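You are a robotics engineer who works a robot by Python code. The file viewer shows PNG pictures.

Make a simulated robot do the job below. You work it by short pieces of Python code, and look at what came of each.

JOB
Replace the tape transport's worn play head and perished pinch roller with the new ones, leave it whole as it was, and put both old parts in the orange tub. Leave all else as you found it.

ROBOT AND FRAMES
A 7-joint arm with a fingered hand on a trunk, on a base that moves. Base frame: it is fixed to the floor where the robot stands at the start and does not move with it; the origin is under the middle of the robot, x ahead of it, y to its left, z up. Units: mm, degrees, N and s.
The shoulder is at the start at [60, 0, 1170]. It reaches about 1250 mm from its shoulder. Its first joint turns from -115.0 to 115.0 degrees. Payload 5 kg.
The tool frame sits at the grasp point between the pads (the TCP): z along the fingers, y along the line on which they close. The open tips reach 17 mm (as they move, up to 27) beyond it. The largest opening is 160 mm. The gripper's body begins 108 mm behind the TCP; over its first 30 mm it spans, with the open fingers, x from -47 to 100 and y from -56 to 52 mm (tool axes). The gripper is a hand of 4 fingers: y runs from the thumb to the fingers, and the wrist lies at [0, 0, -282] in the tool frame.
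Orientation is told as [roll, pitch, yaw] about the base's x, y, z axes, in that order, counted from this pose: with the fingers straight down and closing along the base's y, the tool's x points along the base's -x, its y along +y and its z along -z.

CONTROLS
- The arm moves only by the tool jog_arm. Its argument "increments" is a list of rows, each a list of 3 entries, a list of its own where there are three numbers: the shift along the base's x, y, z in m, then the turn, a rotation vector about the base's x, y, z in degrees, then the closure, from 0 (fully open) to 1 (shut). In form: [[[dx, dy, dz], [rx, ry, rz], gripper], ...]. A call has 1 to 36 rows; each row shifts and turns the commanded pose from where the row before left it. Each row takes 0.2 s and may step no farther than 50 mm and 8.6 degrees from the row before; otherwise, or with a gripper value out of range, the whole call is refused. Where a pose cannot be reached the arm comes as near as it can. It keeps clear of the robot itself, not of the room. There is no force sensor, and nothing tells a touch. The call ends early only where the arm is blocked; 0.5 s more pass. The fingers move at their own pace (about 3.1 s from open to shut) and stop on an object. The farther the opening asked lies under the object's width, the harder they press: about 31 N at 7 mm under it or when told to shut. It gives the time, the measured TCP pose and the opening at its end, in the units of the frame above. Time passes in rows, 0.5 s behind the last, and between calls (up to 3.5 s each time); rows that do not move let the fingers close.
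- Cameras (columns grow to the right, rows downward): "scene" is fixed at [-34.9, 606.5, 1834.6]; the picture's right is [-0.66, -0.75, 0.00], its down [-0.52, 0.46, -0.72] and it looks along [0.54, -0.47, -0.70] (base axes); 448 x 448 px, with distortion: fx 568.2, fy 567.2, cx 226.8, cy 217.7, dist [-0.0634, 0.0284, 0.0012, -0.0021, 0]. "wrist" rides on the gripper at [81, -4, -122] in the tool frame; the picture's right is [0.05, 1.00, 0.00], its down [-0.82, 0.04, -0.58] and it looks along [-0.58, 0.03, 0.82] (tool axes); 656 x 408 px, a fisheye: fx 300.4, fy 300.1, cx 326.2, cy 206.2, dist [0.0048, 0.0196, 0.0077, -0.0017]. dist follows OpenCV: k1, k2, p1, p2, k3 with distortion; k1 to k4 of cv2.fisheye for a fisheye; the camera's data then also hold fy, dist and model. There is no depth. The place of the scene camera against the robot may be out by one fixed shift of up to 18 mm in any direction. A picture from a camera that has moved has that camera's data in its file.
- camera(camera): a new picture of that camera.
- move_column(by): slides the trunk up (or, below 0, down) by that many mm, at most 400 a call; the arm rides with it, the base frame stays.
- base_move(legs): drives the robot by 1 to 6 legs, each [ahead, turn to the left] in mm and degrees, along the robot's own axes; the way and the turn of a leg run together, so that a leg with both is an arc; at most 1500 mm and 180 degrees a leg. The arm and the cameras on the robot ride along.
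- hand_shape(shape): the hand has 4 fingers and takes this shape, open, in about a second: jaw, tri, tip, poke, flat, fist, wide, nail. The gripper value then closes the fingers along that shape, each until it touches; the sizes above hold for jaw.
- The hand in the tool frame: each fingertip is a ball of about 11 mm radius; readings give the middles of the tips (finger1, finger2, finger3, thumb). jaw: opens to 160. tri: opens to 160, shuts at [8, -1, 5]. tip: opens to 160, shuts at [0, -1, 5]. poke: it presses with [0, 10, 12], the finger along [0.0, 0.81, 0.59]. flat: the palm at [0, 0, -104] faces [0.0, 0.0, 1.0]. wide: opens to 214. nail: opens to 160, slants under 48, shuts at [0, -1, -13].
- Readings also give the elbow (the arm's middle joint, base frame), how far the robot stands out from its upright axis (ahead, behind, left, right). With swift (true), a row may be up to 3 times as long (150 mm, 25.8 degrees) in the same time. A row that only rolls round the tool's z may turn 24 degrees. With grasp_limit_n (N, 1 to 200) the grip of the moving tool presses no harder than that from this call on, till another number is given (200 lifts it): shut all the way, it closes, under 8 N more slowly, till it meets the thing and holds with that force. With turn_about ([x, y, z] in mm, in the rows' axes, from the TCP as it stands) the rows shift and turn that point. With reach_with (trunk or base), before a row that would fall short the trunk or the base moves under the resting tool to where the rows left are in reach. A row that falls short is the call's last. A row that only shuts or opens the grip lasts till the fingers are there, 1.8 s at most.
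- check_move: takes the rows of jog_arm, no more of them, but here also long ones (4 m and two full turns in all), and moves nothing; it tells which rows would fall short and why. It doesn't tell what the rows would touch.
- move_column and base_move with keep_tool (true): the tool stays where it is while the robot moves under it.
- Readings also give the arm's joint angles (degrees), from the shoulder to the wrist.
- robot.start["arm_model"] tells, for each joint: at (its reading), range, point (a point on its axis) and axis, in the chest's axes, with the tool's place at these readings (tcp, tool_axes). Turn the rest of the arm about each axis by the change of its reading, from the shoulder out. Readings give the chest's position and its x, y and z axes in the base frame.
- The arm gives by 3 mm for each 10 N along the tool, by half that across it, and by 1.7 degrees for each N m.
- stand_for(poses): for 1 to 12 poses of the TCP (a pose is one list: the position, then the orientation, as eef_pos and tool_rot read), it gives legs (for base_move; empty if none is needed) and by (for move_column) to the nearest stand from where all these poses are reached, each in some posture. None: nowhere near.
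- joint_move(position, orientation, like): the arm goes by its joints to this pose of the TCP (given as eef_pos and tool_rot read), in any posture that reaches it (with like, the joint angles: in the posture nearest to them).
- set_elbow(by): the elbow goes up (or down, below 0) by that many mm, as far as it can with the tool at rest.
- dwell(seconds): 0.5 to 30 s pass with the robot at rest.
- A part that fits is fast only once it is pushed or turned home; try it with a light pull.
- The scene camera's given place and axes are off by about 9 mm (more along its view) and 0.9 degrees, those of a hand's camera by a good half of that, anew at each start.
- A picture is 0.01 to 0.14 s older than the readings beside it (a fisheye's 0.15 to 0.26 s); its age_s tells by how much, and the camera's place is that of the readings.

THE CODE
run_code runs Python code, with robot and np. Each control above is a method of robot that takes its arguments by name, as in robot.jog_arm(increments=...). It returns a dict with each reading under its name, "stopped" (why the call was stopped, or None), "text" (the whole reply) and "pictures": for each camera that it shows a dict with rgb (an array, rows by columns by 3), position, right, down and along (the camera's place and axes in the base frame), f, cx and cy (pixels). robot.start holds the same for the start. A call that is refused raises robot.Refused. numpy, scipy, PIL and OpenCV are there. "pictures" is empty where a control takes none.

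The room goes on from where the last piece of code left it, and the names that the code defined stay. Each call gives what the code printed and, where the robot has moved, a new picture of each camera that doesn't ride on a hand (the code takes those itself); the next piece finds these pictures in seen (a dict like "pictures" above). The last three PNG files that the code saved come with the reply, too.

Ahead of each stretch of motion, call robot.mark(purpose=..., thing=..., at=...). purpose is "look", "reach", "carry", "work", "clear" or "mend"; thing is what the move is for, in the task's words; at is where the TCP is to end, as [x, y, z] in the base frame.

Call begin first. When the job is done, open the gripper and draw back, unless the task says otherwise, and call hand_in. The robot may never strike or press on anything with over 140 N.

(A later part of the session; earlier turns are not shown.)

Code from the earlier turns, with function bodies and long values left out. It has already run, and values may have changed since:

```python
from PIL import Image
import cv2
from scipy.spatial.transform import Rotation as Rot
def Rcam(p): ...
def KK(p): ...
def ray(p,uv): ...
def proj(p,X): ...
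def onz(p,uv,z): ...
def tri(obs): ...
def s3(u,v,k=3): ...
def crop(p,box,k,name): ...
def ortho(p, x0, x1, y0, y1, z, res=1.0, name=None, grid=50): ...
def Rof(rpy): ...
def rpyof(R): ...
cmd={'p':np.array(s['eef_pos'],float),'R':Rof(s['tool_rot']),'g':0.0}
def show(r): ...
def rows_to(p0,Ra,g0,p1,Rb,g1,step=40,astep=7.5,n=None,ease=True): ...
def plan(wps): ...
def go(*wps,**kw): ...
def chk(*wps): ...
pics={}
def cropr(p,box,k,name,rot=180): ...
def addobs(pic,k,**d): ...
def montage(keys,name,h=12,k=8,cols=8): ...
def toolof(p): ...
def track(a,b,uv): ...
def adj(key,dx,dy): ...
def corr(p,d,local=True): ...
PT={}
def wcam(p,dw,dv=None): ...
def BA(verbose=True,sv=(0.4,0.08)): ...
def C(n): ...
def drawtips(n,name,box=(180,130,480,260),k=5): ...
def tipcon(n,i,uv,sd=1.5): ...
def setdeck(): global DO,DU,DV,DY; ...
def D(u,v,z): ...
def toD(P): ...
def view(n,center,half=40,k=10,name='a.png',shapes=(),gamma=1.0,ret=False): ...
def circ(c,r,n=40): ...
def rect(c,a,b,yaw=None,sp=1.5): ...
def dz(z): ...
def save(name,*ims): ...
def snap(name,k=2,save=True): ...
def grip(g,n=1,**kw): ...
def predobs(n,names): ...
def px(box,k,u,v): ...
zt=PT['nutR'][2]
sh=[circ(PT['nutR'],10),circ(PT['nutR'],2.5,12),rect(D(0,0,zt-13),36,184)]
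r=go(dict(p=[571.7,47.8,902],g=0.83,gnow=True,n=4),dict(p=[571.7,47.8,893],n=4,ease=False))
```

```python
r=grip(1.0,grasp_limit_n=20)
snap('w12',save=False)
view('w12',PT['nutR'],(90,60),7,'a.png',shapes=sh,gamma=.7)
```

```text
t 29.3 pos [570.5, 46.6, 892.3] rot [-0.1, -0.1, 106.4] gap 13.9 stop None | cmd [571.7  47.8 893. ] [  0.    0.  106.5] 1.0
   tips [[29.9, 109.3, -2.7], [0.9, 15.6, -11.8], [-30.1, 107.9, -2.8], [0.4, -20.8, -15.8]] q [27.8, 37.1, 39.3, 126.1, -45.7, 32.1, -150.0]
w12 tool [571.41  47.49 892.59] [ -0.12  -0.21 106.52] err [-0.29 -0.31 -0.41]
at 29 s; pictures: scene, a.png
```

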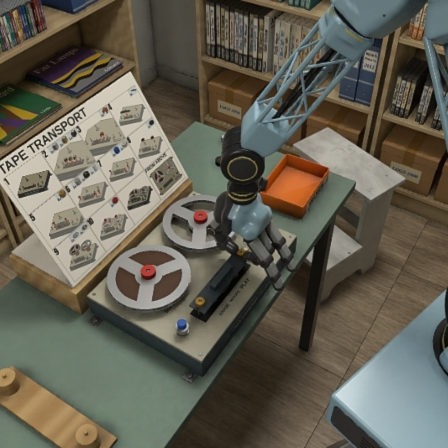

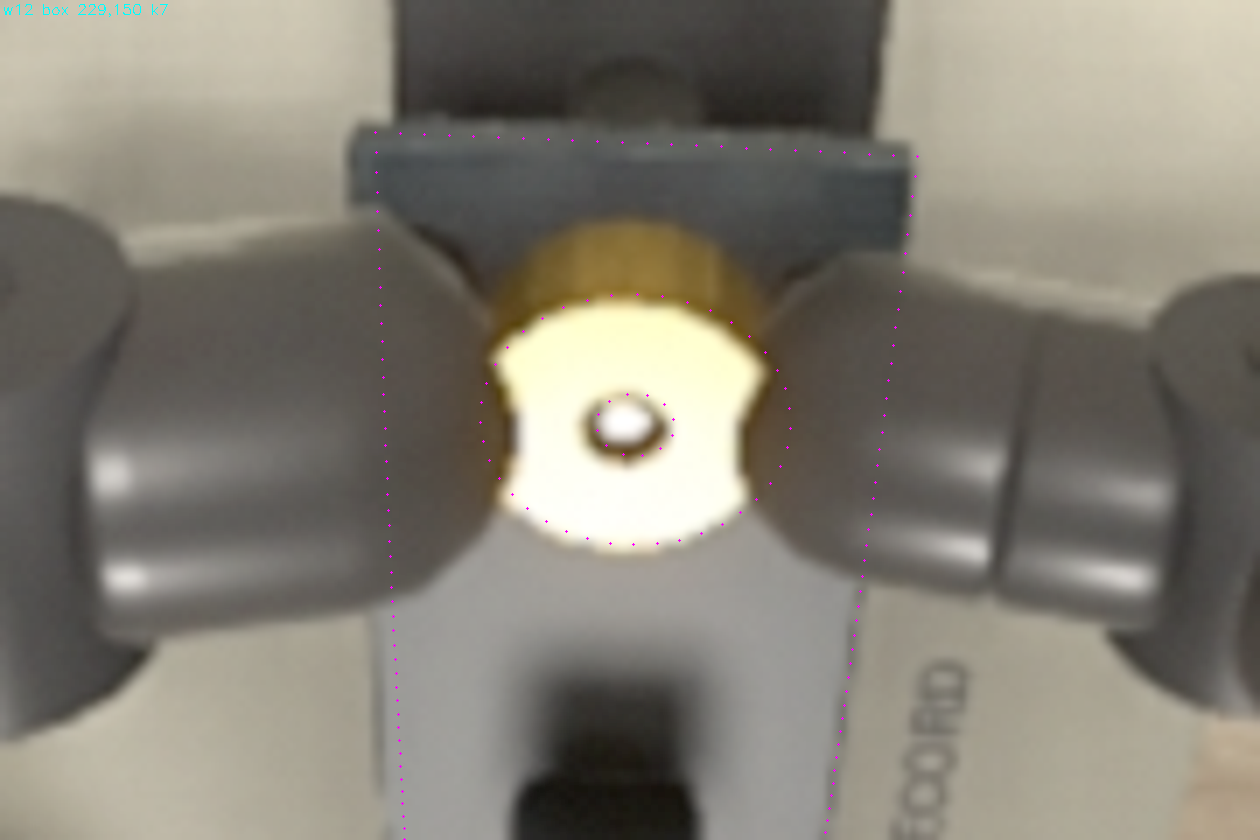

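```python
robot.mark(purpose='work',thing='right brass nut: pull off its post',at=[571.7,47.8,915])
r=go(dict(p=[571.7,47.8,898],n=3,ease=False))
snap('w13',save=False)
view('w13',PT['nutR']+dz(5),(90,60),7,'a.png',shapes=sh,gamma=.7)
```

```text
t 30.4 pos [572.5, 48.2, 894.2] rot [-0.1, -0.1, 106.4] gap 12.0 stop None | cmd [571.7  47.8 898. ] [  0.    0.  106.5] 1.0
   tips [[30.3, 94.7, 3.7], [0.9, 15.6, -11.8], [-29.7, 95.0, 3.8], [0.3, -19.9, -13.4]] q [28.0, 36.9, 39.6, 126.1, -45.4, 32.3, -150.2]
w13 tool [570.99  47.47 894.56] [-2.0000e-02 -1.2000e-01  1.0643e+02] err [-0.71 -0.33 -3.44]
at 30 s; pictures: scene, a.png
```

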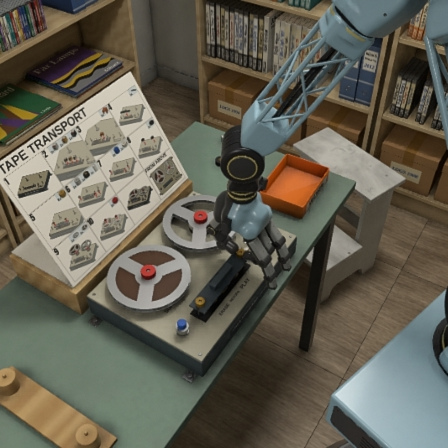

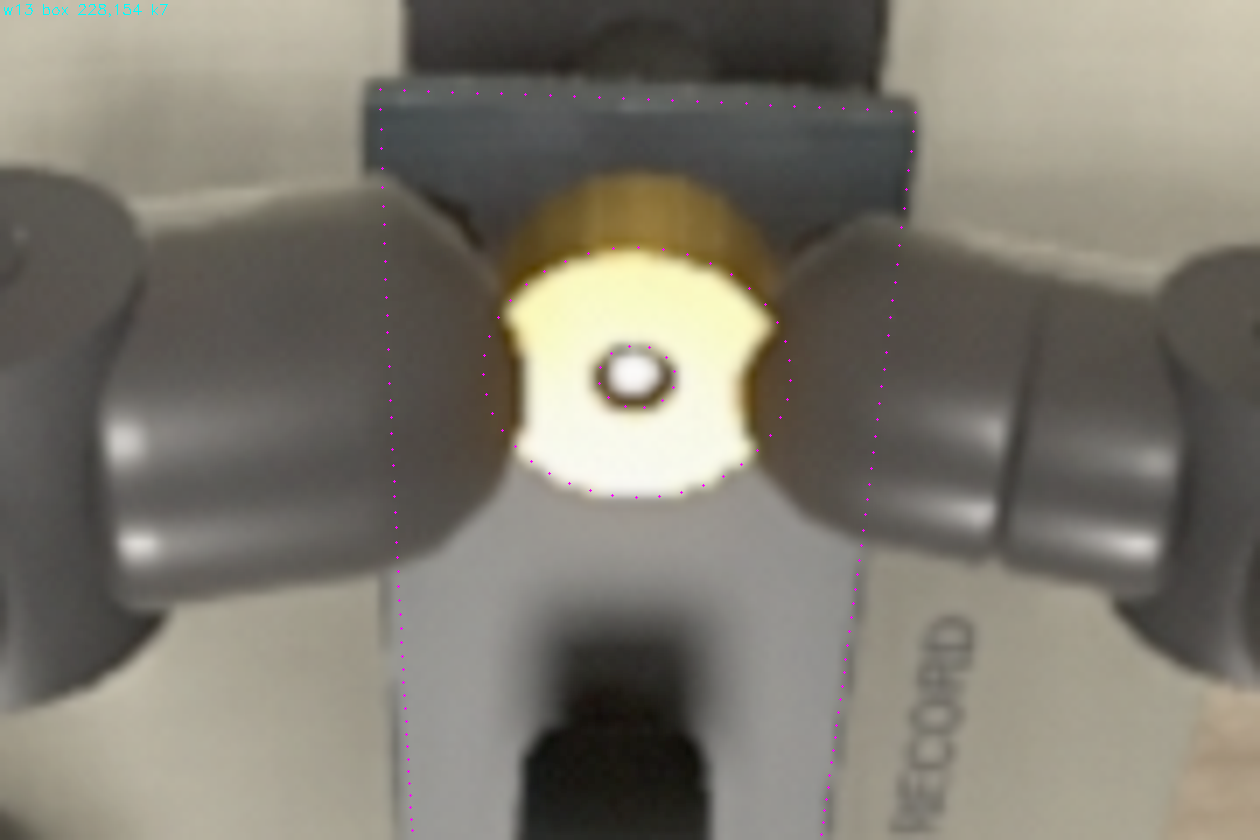

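```python
r=go(dict(p=[571.7,47.8,901.5],n=2,ease=False))
snap('w14',save=False)
view('w14',PT['nutR']+dz(5),(90,60),7,'a.png',shapes=sh,gamma=.7)
```

```text
t 31.3 pos [570.7, 48.7, 900.4] rot [-0.2, -0.1, 106.4] gap 10.2 stop None | cmd [571.7  47.8 901.5] [  0.    0.  106.5] 1.0
   tips [[30.3, 94.7, 3.7], [0.3, 16.6, -11.4], [-29.7, 95.0, 3.8], [0.0, -18.8, -13.9]] q [28.5, 36.3, 40.4, 126.1, -44.8, 32.8, -150.7]
w14 tool [571.5   48.82 902.14] [ -0.14  -0.11 106.44] err [-0.2   1.02  0.64]
at 31 s; pictures: scene, a.png
```

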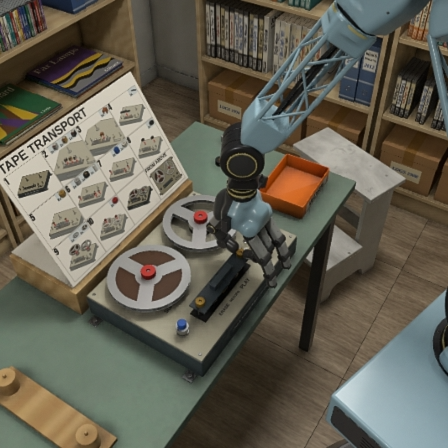

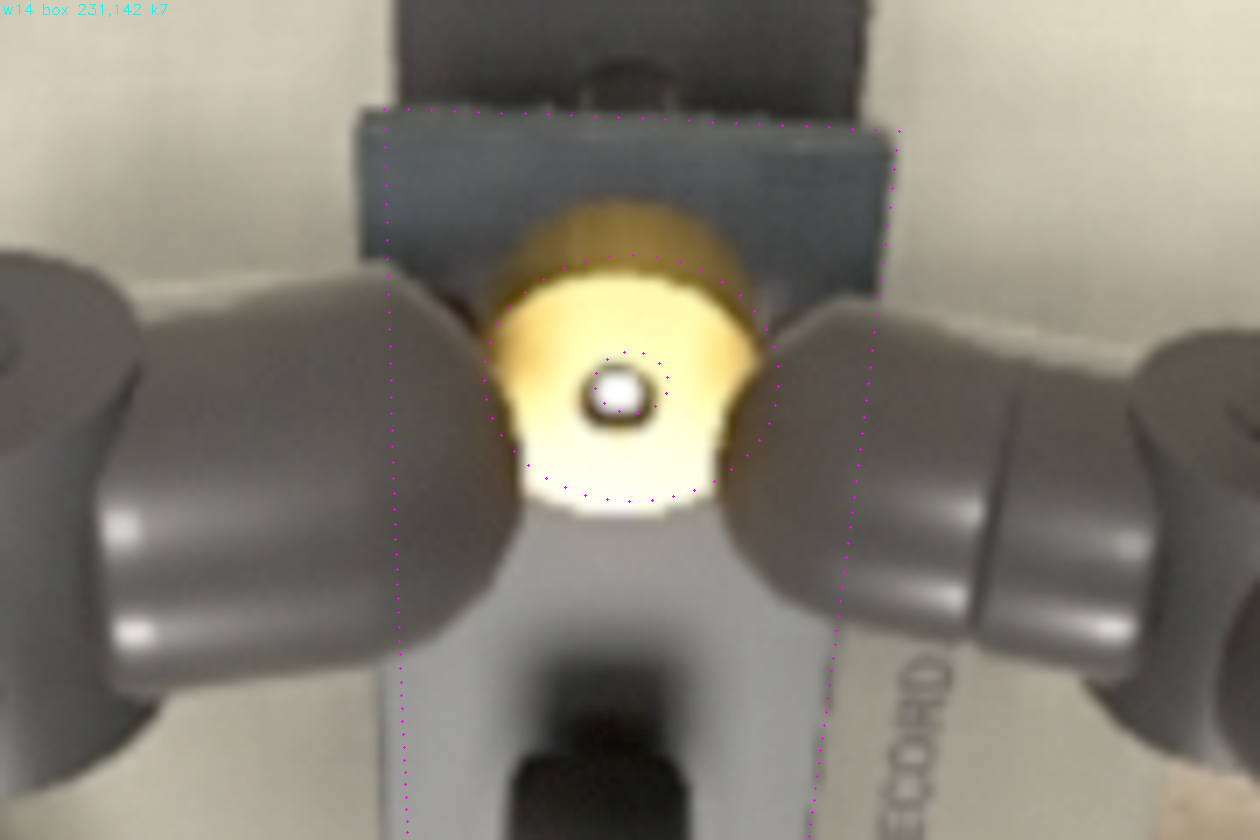

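```python
import time
def cr(n,box,k,rot=0):
    im=Image.fromarray(pics[n]['rgb']).crop(box); return np.array(im.resize((im.width*k,im.height*k),Image.BICUBIC).rotate(rot,expand=True))
save('a.png',cr('w1',(435,215,480,270),14,180),cr('w1',(275,220,345,275),14,180))
save('b.png',cr('S0',(45,200,90,245),14),cr('w2',(190,340,240,395),12,180))
save('c.png',cr('w1',(355,140,435,215),9,180),cr('w2',(205,275,275,335),11,180))
```

```text
at 31 s; pictures: a.png, b.png, c.png
```

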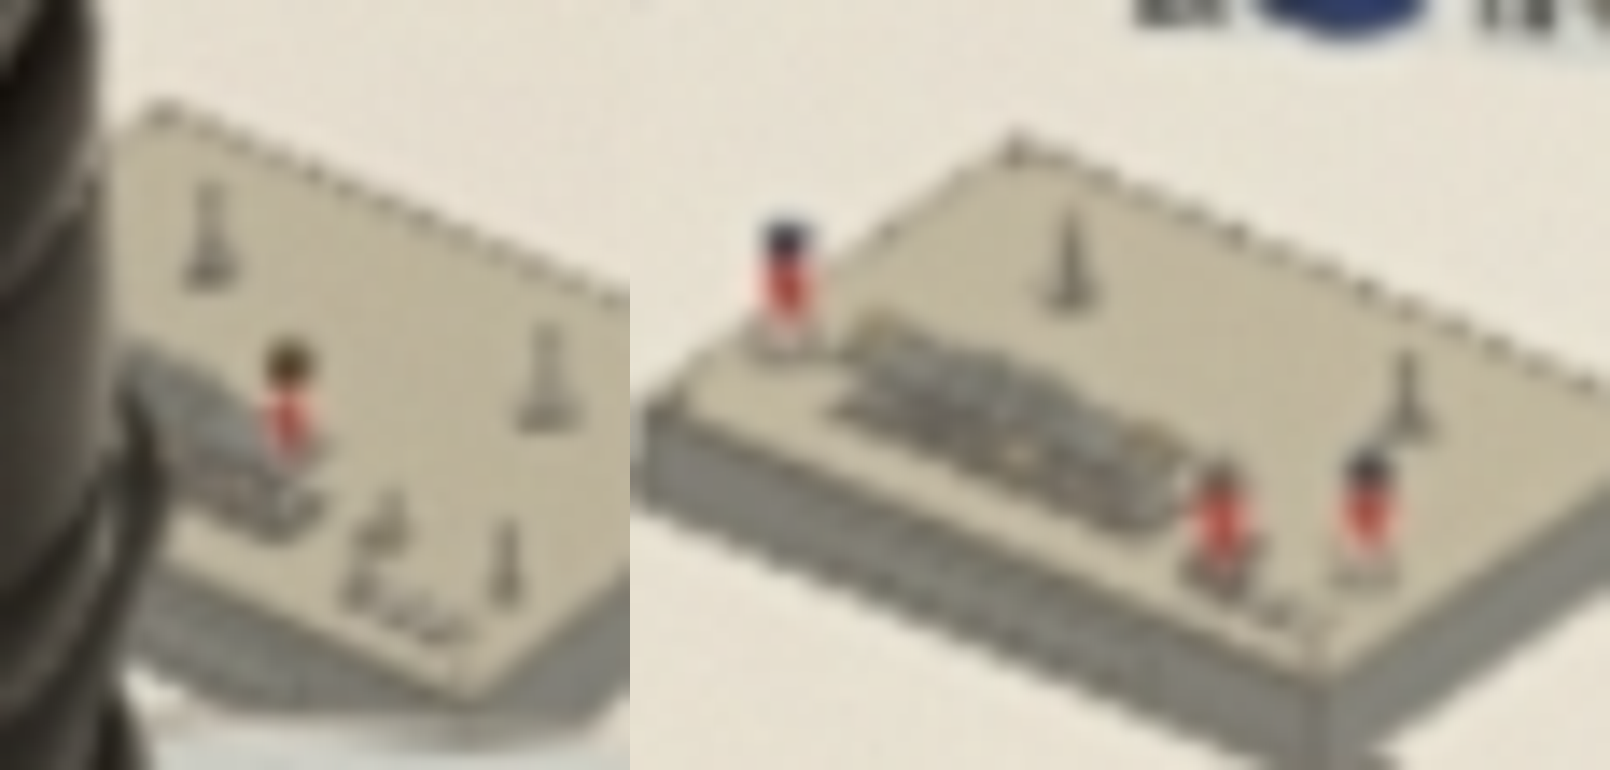

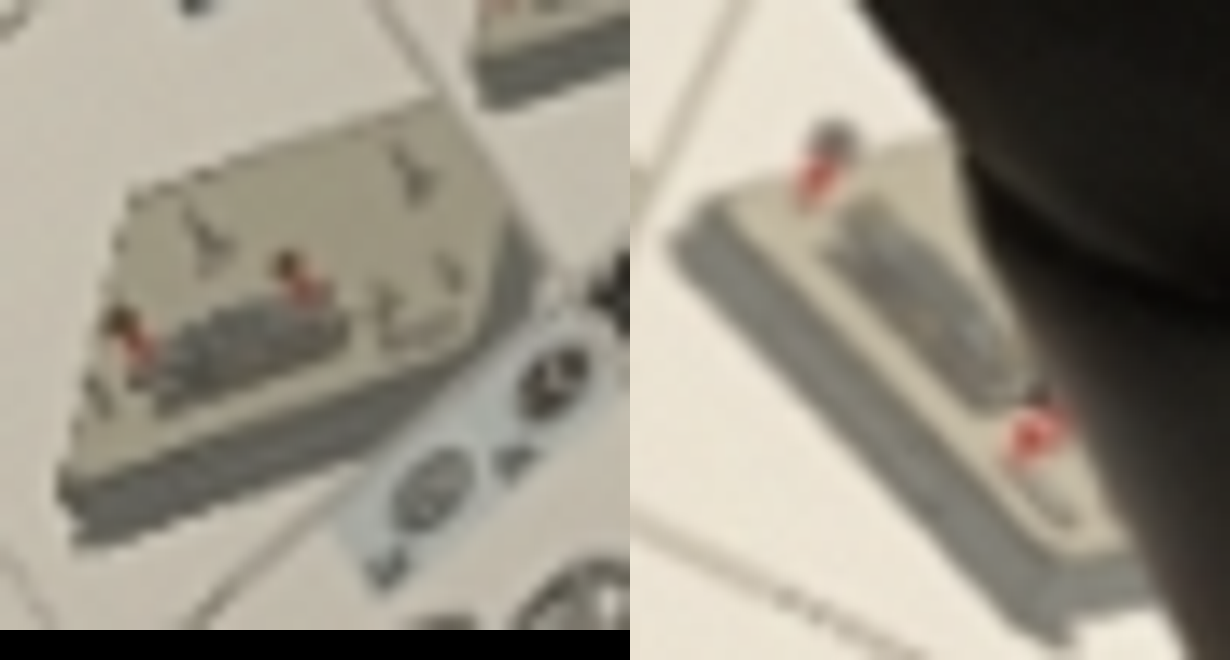

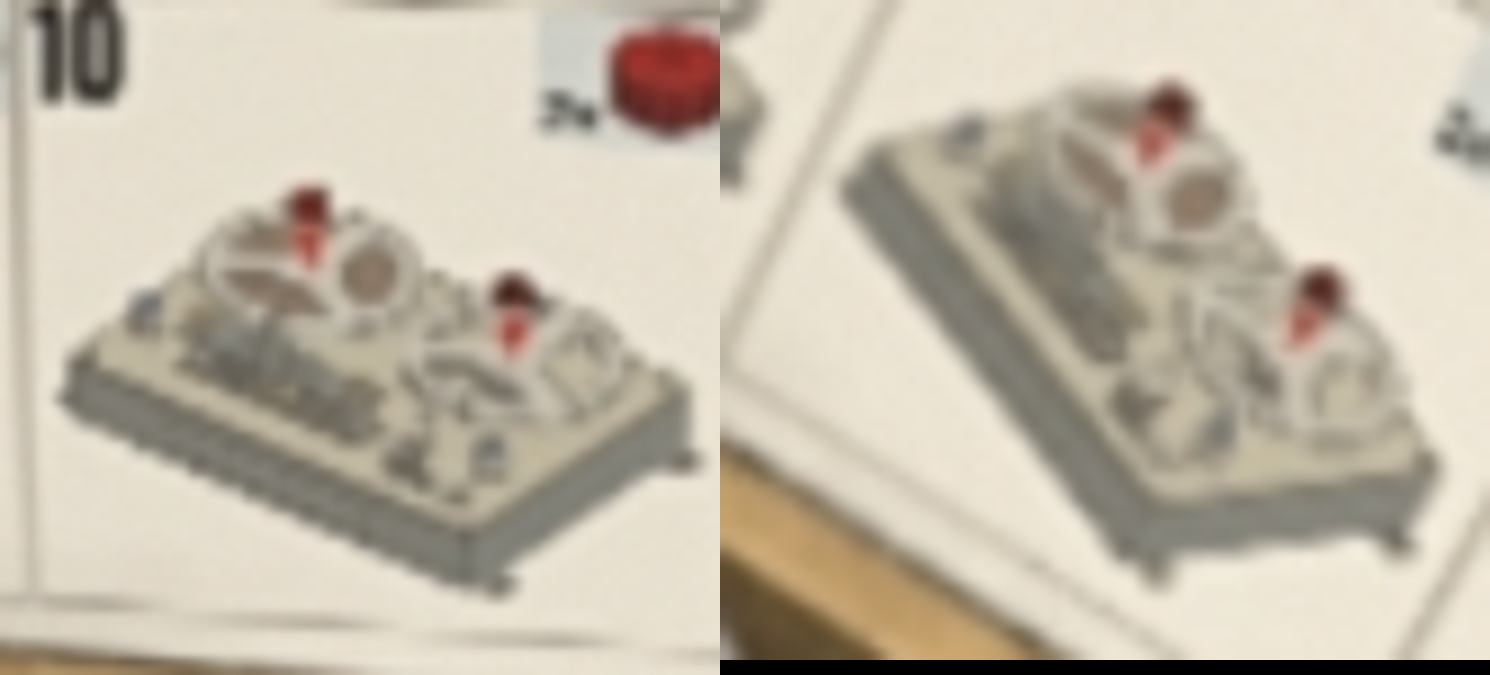

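```python
robot.mark(purpose='work',thing='right brass nut: turn it loose',at=[571.7,47.8,901.5])
r=go(dict(rot=[0,0,116.5],n=2,ease=False))
snap('w15',save=False)
r=go(dict(rot=[0,0,138.5],n=4,ease=False))
print(r['text'])
snap('w16',save=False)
save('a.png',*[view(n,PT['nutR']-dz(3),(32,32),8,gamma=.8,ret=True) for n in ['w14','w15','w16']])
Image.fromarray(pics['w16']['rgb']).resize((1312,816),Image.BICUBIC).save('b.png')
```

```text
t 32.1 pos [570.7, 48.6, 900.6] rot [-0.2, 0.1, 116.5] gap 9.6 stop None | cmd [571.7  47.8 901.5] [  0.    0.  116.5] 1.0
   tips [[30.3, 94.7, 3.7], [0.3, 16.6, -11.4], [-29.7, 95.0, 3.8], [-0.4, -17.9, -14.2]] q [30.2, 37.2, 42.6, 126.2, -47.2, 33.8, -158.6]
w15 tool [570.94  48.17 902.38] [ -0.25   0.   116.58] err [-0.76  0.37  0.88]
t 33.3 pos [569.0, 47.6, 901.1] rot [0.1, -0.3, 138.2] gap 9.5 stop None | cmd [571.7  47.8 901.5] [  0.    0.  138.5] 1.0
   tips [[30.3, 94.7, 3.7], [0.3, 16.6, -11.4], [-29.7, 95.0, 3.8], [-0.4, -17.9, -14.2]] q [40.0, 44.7, 55.9, 126.0, -59.2, 42.5, -170.7]
t: 33.3
eef_pos: [569.0, 47.6, 901.1]
tool_rot: [0.1, -0.3, 138.2]
finger_gap: 9.5
shape: nail
fingertips: [[30.3, 94.7, 3.7], [0.3, 16.6, -11.4], [-29.7, 95.0, 3.8], [-0.4, -17.9, -14.2]]
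joint angles: [40.0, 44.7, 55.9, 126.0, -59.2, 42.5, -170.7]
elbow: [363.9, -205.9, 1507.1]
joints allow a turn about the tool's z of: [360.0, -10.0]
trunk travel left (down, up): [-525.0, 465.0]
robot x, y, heading: [3.5, 2.4, 0.1]
stands out: [661.0, 310.0, 350.0, 350.0]
chest position: [-0.9, 0.2, 1170.2]
chest axes: [[1.0, 0.0001, 0.0003], [-0.0001, 1.0, 0.0], [-0.0003, 0.0, 1.0]]
w16 tool [570.1   47.34 902.37] [ 5.0000e-02 -1.9000e-01  1.3822e+02] err [-1.6  -0.46  0.87]
at 33 s; pictures: scene, a.png, b.png
```

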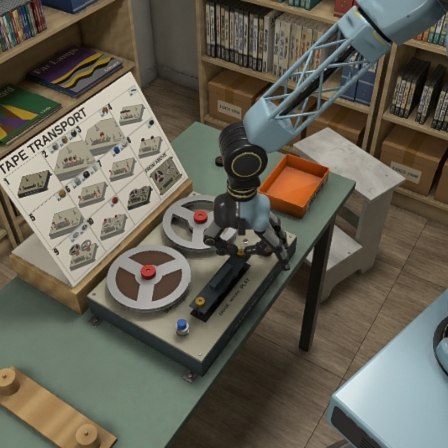

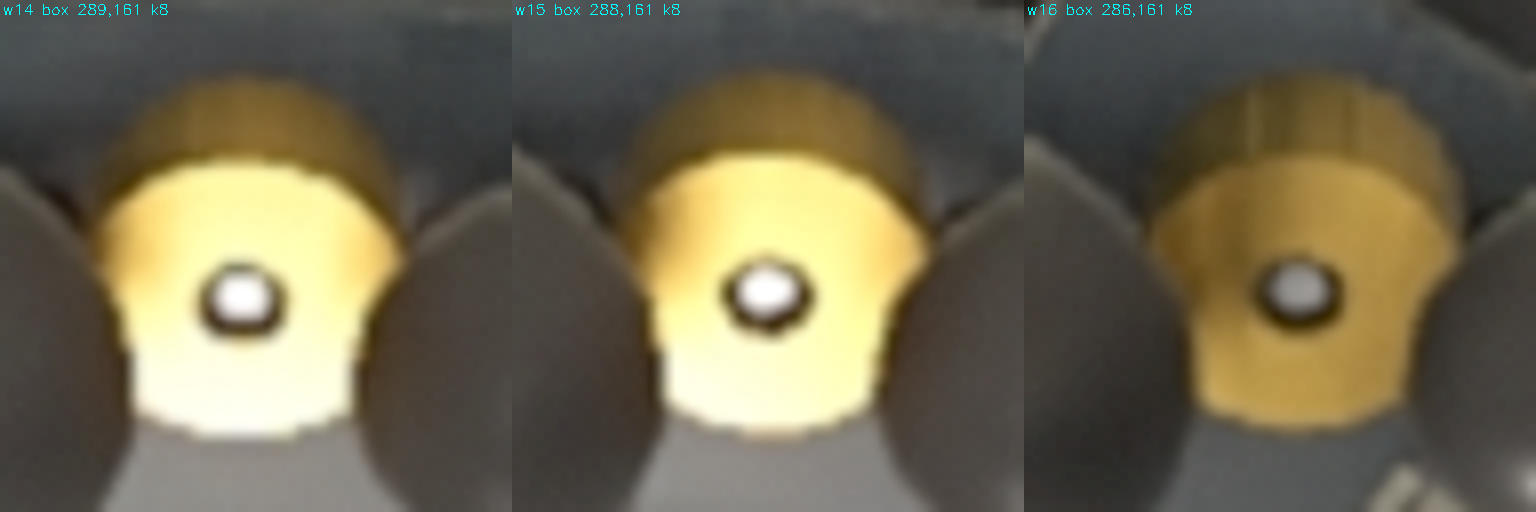

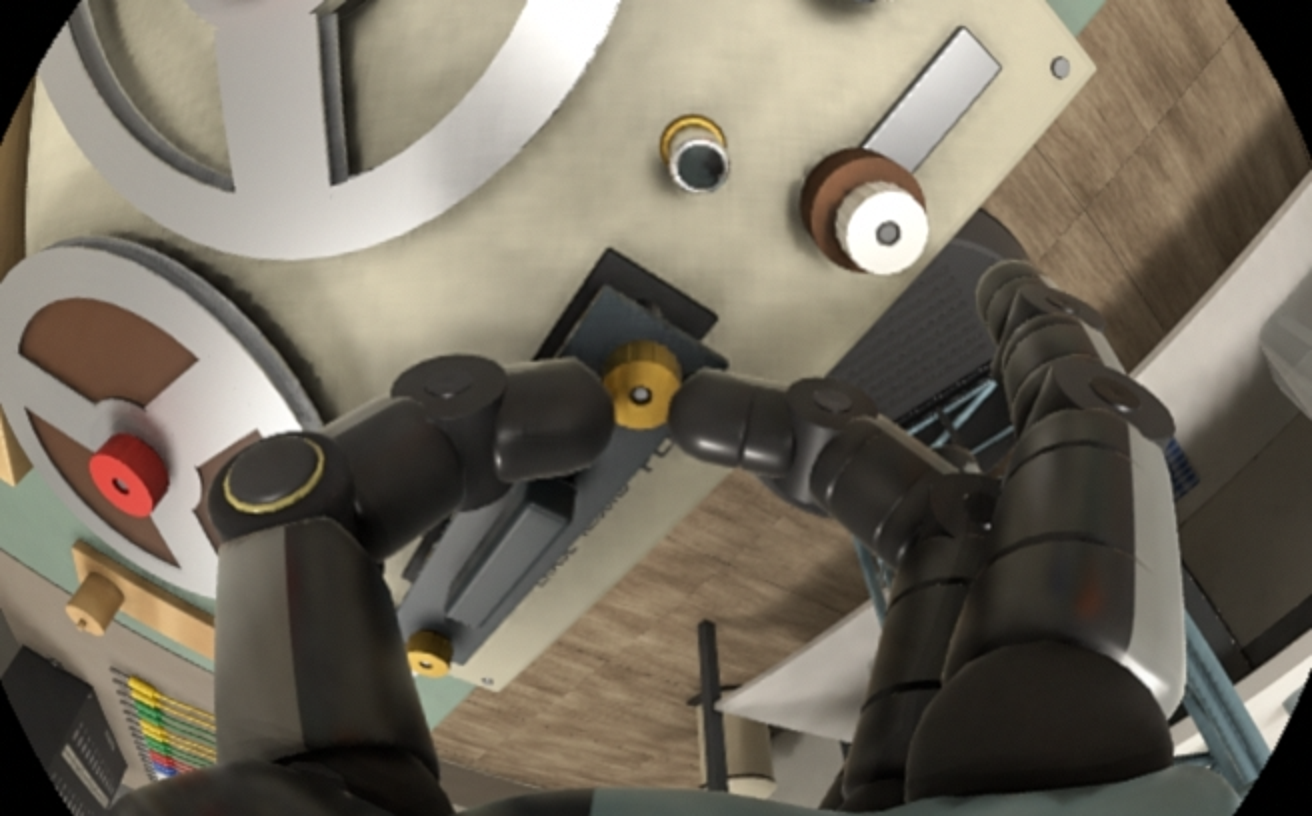

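```python
def holecenter(n,P,r=6):
    # centre of dark ring around a predicted point
    q=C(n); c=proj(q,P); g=pics[n]['rgb'].astype(float).mean(2)
    best=None
    for dx in np.arange(-4,4.01,.25):
        for dy in np.arange(-4,4.01,.25):
            uv=proj(q,circ(P,2.25,24))+[dx,dy]
            v=cv2.remap(g.astype(np.float32),uv[None,:,0].astype(np.float32),uv[None,:,1].astype(np.float32),cv2.INTER_LINEAR).mean()
            if best is None or v<best[0]: best=(v,dx,dy)
    return np.array(best[1:])
rows_=[]
for n in ['w5','w8','w11','w12','w13','w14','w15','w16']:
    off=holecenter(n,PT['nutR']); q=C(n)
    ang=np.radians(np.arange(-160,-10,0.125)+DY); hs=np.linspace(1,9,60)
    P=np.stack([PT['nutR'][0]+10*np.cos(ang)[None,:]+0*hs[:,None],PT['nutR'][1]+10*np.sin(ang)[None,:]+0*hs[:,None],PT['nutR'][2]-hs[:,None]+0*ang[None,:]],-1)
    uv=(proj(q,P.reshape(-1,3))+off).reshape(60,-1,2).astype(np.float32)
    g=cv2.remap(pics[n]['rgb'][...,0].astype(np.float32),uv[...,0],uv[...,1],cv2.INTER_CUBIC)
    m=g[15:50].mean(0); hp=m-cv2.GaussianBlur(m[None],(0,0),50)[0]
    t=np.vstack([np.clip(g*1.5,0,255),np.tile(np.clip(128+hp*18,0,255),(40,1)),np.zeros((6,len(m)))]).astype(np.uint8); cv2.putText(t,n,(2,14),0,.5,255,1); rows_.append(t); print(n,off)
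Image.fromarray(np.vstack(rows_)).save('a.png')
```

```text
w5 [-0.25 -0.5 ]
w8 [ 1.   -0.75]
w11 [ 0.75 -1.25]
w12 [-1.5  0. ]
w13 [-0.5  -0.25]
w14 [-2.    1.75]
w15 [0.   0.75]
w16 [2. 1.]
at 33 s; pictures: a.png
```

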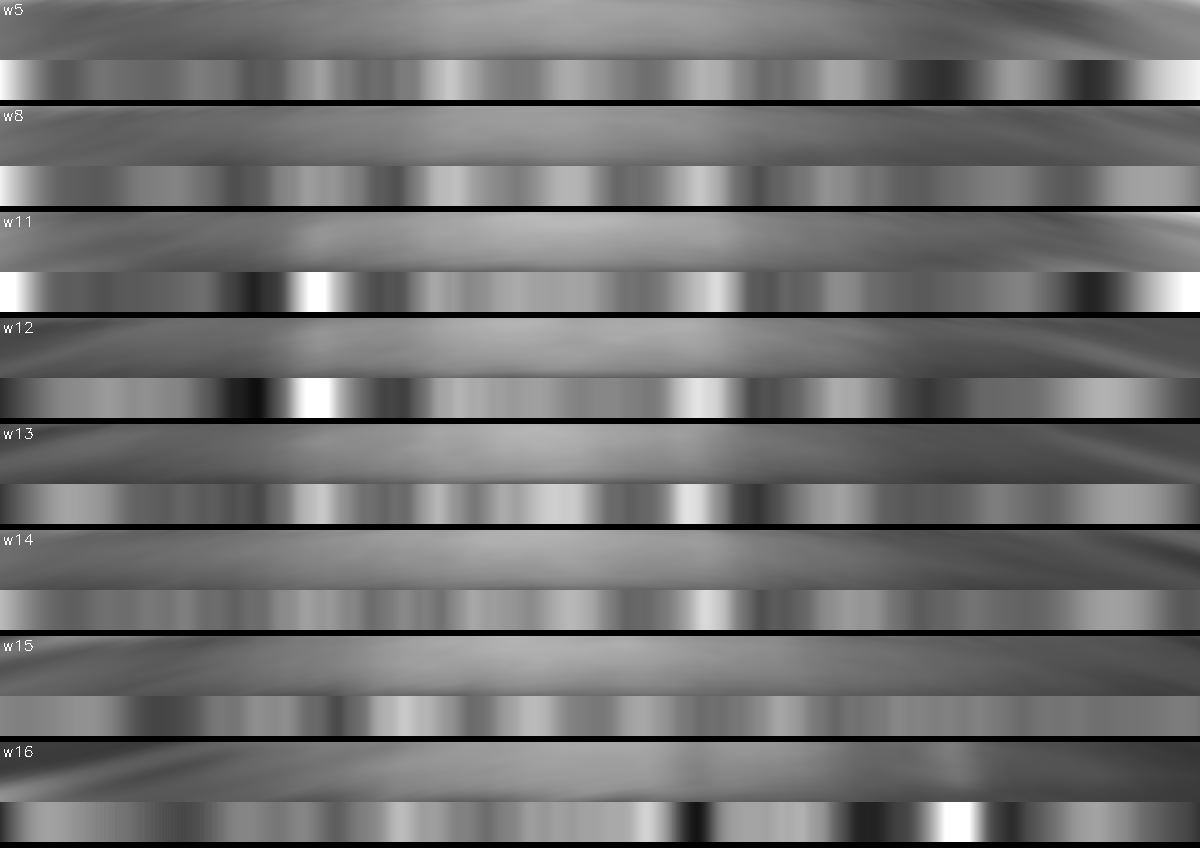

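```python
def yawnow(): return rpyof(cmd['R'])[2]
def rollrows(d,g,step=20):
    n=int(np.ceil(abs(d)/step)); return [[[0,0,0],[0,0,d/n],float(g)] for i in range(n)]
def run(rows,**kw):
    for i in range(0,len(rows),36):
        r=robot.jog_arm(increments=rows[i:i+36],**kw)
        for dp,rv,g in rows[i:i+36]:
            cmd['p']=cmd['p']+np.array(dp)*1000; cmd['R']=Rot.from_rotvec(rv,degrees=True).as_matrix()@cmd['R']; cmd['g']=g
        if r['stopped']: print('STOPPED',r['text']); break
    show(r); return r
def G(g): return [[[0,0,0],[0,0,0],float(g)]]
def Z(d,g,n=1): return [[[0,0,d/1000/n],[0,0,0],float(g)] for i in range(n)]
r=run(G(0.83)+rollrows(-80,0.83)+Z(-6,0.83,2))
snap('w17')
```

```text
t 36.2 pos [572.3, 48.1, 894.5] rot [0.1, 0.2, 58.2] gap 28.1 stop None | cmd [571.7  47.8 895.5] [ 0.   0.  58.5] 0.83
   tips [[29.9, 124.1, -13.8], [0.0, 24.8, -12.7], [-29.7, 123.8, -13.7], [0.0, -27.2, -13.8]] q [27.1, 36.5, 38.9, 125.9, -44.6, 32.4, -102.6]
w17 tool [571.77  47.52 894.61] [ 0.1   0.21 58.29] err [ 0.07 -0.28 -0.89]
at 36 s; pictures: scene, w17.png
```

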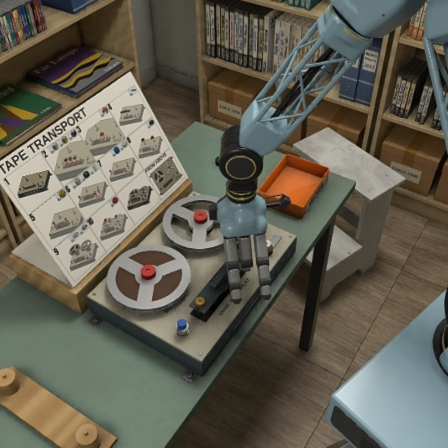

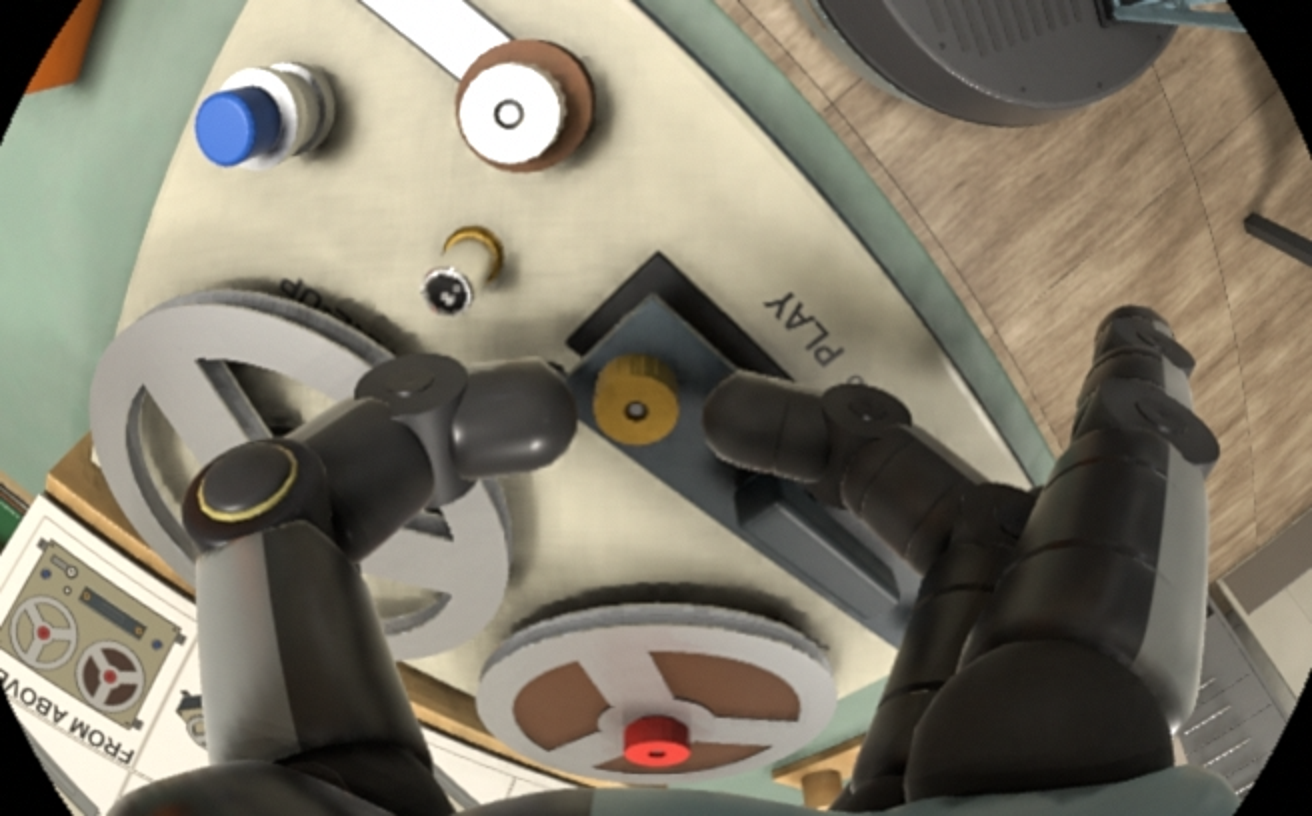

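```python
r=run(G(0.945)+Z(1.5,0.945)+rollrows(75,0.945,12.5),grasp_limit_n=20)
snap('w18',save=False)
save('a.png',*[view(n,PT['nutR']-dz(3),(32,40),8,gamma=.8,ret=True,shapes=[circ(PT['nutR'],10),rect(D(0,0,zt-13),36,184)]) for n in ['w13','w17','w18']])
```

```text
t 39.1 pos [570.9, 47.7, 897.3] rot [-0.1, 0.3, 133.7] gap 11.9 stop None | cmd [571.7  47.8 897. ] [  0.    0.  133.5] 0.945
   tips [[30.4, 93.8, 5.0], [0.5, 16.6, -11.7], [-29.9, 94.6, 4.8], [-0.2, -19.4, -14.9]] q [38.9, 44.0, 54.4, 126.2, -59.2, 41.4, -166.0]
w18 tool [570.13  48.13 897.27] [3.0000e-02 2.4000e-01 1.3373e+02] err [-1.57  0.33  0.27]
at 39 s; pictures: scene, a.png
```

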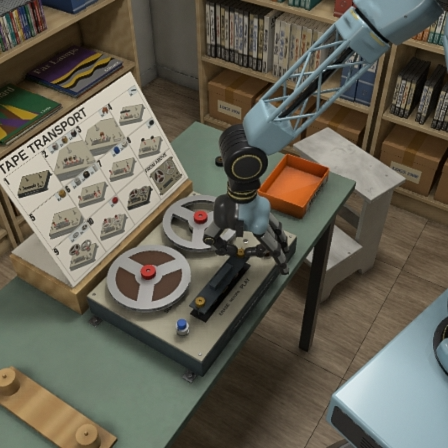

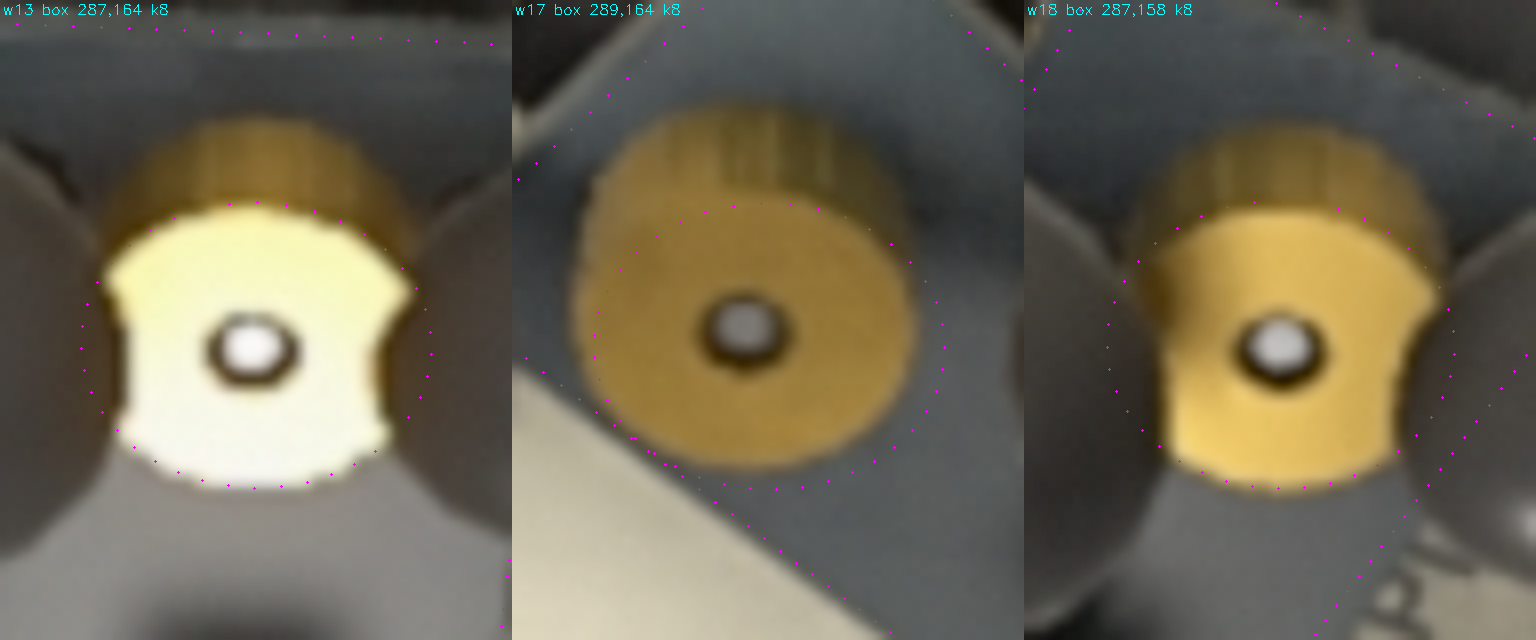

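```python
def samp(n,uv,ch=None):
    g=pics[n]['rgb'].astype(np.float32); g=g.mean(2) if ch is None else g[...,ch]
    uv=np.array(uv,np.float32).reshape(-1,2); return cv2.remap(np.ascontiguousarray(g),uv[None,:,0],uv[None,:,1],cv2.INTER_CUBIC)[0]
def studprof(n,P):
    off=holecenter(n,P); q=C(n); a=P-q['position']; a[2]=0; a/=np.linalg.norm(a); t=np.arange(-5,5,0.05); b=np.array([-a[1],a[0],0])
    return t,np.mean([samp(n,proj(q,P+np.outer(t,a)+b*e)+off,0) for e in(-.3,0,.3)],0)
for n in ['w11','w12','w13','w14','w15','w16','w17','w18']:
    t,v=studprof(n,PT['nutR']); i0=np.argmax(v[70:130])+70; i1=np.argmin(v[i0:i0+80])+i0; i2=np.argmin(v[i0-70:i0])+i0-70
    def cross(a,b,l):
        s_=1 if b>a else -1
        for i in range(a,b,s_):
            if (v[i]-l)*(v[i+s_]-l)<=0: return t[i]
    e1=cross(i0,i1,(v[i0]+v[i1])/2); e2=cross(i1,199,(v[190]+v[i1])/2); e0=cross(i2,0,(v[10]+v[i2])/2)
    print(n,'near rim %.2f  stud far edge %.2f far rim %.2f band %.2f'%(e0,e1,e2,e2-e1),np.round([v[10],v[i2],v[i0],v[i1],v[190]]))
```

```text
w11 near rim -2.35  stud far edge 1.40 far rim 2.90 band 1.50 [254. 183. 258.  73. 255.]
w12 near rim -2.70  stud far edge 1.15 far rim 3.05 band 1.90 [254. 198. 258.  69. 255.]
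w13 near rim -2.60  stud far edge 1.35 far rim 2.80 band 1.45 [247. 149. 251.  64. 247.]
w14 near rim -2.65  stud far edge 1.20 far rim 2.80 band 1.60 [255. 122. 258.  62. 256.]
w15 near rim -2.80  stud far edge 1.15 far rim 3.00 band 1.85 [255. 180. 261.  61. 255.]
w16 near rim -2.85  stud far edge 1.10 far rim 2.95 band 1.85 [147.  91. 134.  37. 174.]
w17 near rim -2.80  stud far edge 1.05 far rim 2.95 band 1.90 [121.  65. 104.  35. 145.]
w18 near rim -2.80  stud far edge 1.15 far rim 3.10 band 1.95 [216. 132. 182.  29. 227.]
at 39 s; pictures: none, as the robot has not moved
```

```python
r=run(Z(3,0.945,2))
snap('w19',save=False)
def nutview(ns,P,name='a.png'):
    save(name,*[view(n,P-dz(3),(32,40),8,gamma=.8,ret=True,shapes=[circ(P,10),rect(D(0,0,zt-13),36,184)]) for n in ns])
nutview(['w18','w19'],PT['nutR'])
```

```text
t 39.9 pos [570.1, 47.6, 899.2] rot [0.0, 0.2, 133.6] gap 11.8 stop None | cmd [571.7  47.8 900. ] [  0.    0.  133.5] 0.945
   tips [[30.4, 93.8, 5.0], [0.5, 16.6, -11.7], [-29.9, 94.6, 4.8], [-0.2, -19.4, -14.9]] q [39.0, 43.9, 54.5, 126.2, -58.9, 41.5, -166.2]
w19 tool [570.28  46.98 900.74] [1.1000e-01 5.0000e-02 1.3358e+02] err [-1.42 -0.82  0.74]
at 40 s; pictures: scene, a.png
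```

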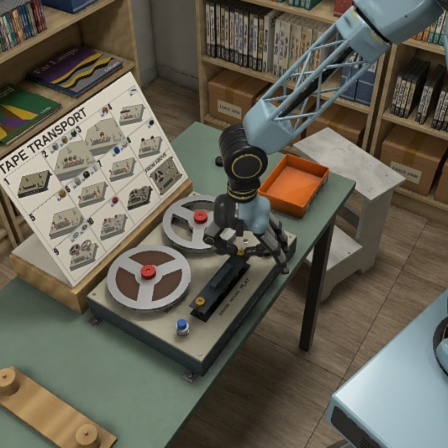

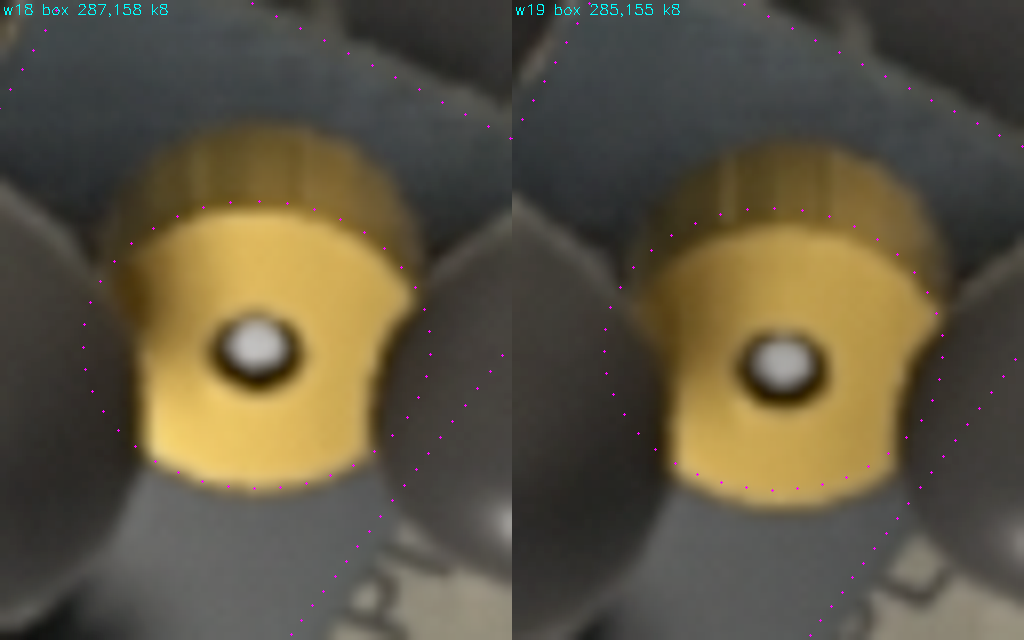

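```python
def stroke(zg,y0=55.5,y1=135.5,lift=1.5,gop=0.83,gcl=0.945):
    rows=G(gop)+rollrows(y0-yawnow(),gop,20)
    if abs(zg-cmd['p'][2])>0.05: rows+=Z(zg-cmd['p'][2],gop,1)
    rows+=G(gcl)+(Z(lift,gcl) if lift else [])+rollrows(y1-y0,gcl,16)
    return run(rows)
def band(n,P):
    t,v=studprof(n,P); i0=np.argmax(v[70:130])+70; i1=np.argmin(v[i0:i0+80])+i0
    e1=t[i0+np.argmax(v[i0:i1+1]<(v[i0]+v[i1])/2)]; e2=t[i1+np.argmax(v[i1:]>(v[190]+v[i1])/2)]; return round(e2-e1,2)
r=stroke(895.5); snap('w20',save=False)
print(band('w20',PT['nutR']))
r=stroke(896); snap('w21',save=False)
print(band('w21',PT['nutR']))
nutview(['w18','w20','w21'],PT['nutR'])
```

```text
t 45.3 pos [571.3, 47.7, 897.7] rot [-0.1, 0.1, 136.0] gap 12.5 stop None | cmd [571.7  47.8 897. ] [  0.    0.  135.5] 0.945
   tips [[29.3, 96.0, 3.6], [0.5, 16.6, -11.7], [-29.9, 94.7, 3.4], [-0.2, -19.4, -14.9]] q [39.3, 44.5, 54.8, 126.2, -59.6, 41.6, -168.0]
w20 tool [571.49  46.96 898.44] [-1.4000e-01  1.1000e-01  1.3606e+02] err [-0.21 -0.84  1.44]
1.95
t 50.0 pos [571.2, 48.0, 897.8] rot [0.2, 0.0, 135.8] gap 12.0 stop None | cmd [571.7  47.8 897.5] [  0.    0.  135.5] 0.945
   tips [[30.1, 98.6, 4.2], [0.5, 16.6, -11.7], [-30.1, 95.6, 3.8], [-0.2, -19.4, -14.9]] q [39.5, 44.8, 55.3, 126.0, -59.7, 42.3, -167.8]
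w21 tool [571.36  47.94 898.85] [ 1.5000e-01 -3.0000e-02  1.3584e+02] err [-0.34  0.14  1.35]
2.15
at 50 s; pictures: scene, a.png
```

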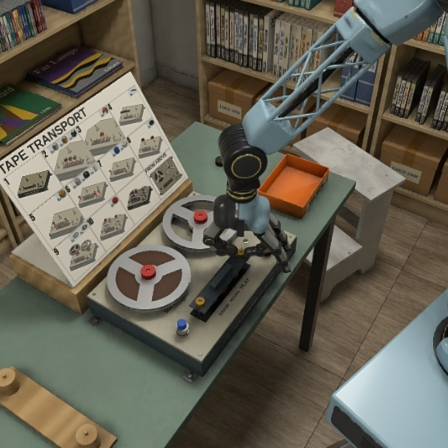

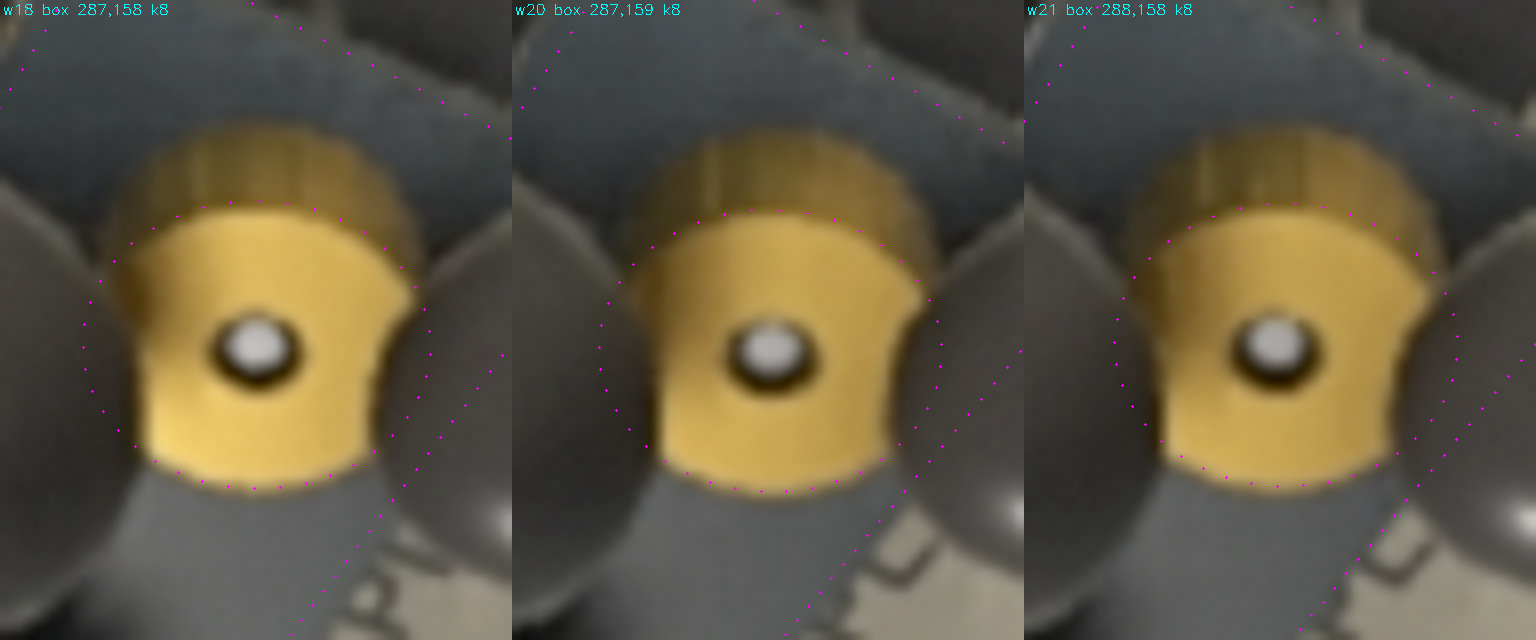

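```python
r=stroke(895.5,lift=2.5); r=run(Z(3,0.945,2)); snap('w22',save=False)
print(band('w22',PT['nutR']))
nutview(['w21','w22'],PT['nutR'])
```

```text
t 55.3 pos [571.3, 47.6, 898.3] rot [0.2, 0.1, 135.6] gap 11.7 stop None | cmd [571.7  47.8 898. ] [  0.    0.  135.5] 0.945
   tips [[29.2, 104.7, 0.2], [0.5, 16.6, -11.7], [-30.4, 94.8, 5.1], [-0.2, -19.4, -14.9]] q [39.7, 44.9, 55.6, 126.0, -59.8, 42.5, -167.6]
t 56.0 pos [570.0, 47.1, 900.8] rot [0.2, 0.0, 135.5] gap 11.0 stop None | cmd [571.7  47.8 901. ] [  0.    0.  135.5] 0.945
   tips [[29.2, 104.7, 0.2], [0.5, 16.6, -11.7], [-30.4, 94.8, 5.1], [0.0, -19.3, -13.8]] q [39.9, 44.7, 55.7, 126.0, -59.5, 42.6, -167.7]
w22 tool [571.2   46.03 901.51] [1.2000e-01 7.0000e-02 1.3557e+02] err [-0.5  -1.77  0.51]
2.35
at 56 s; pictures: scene, a.png
```

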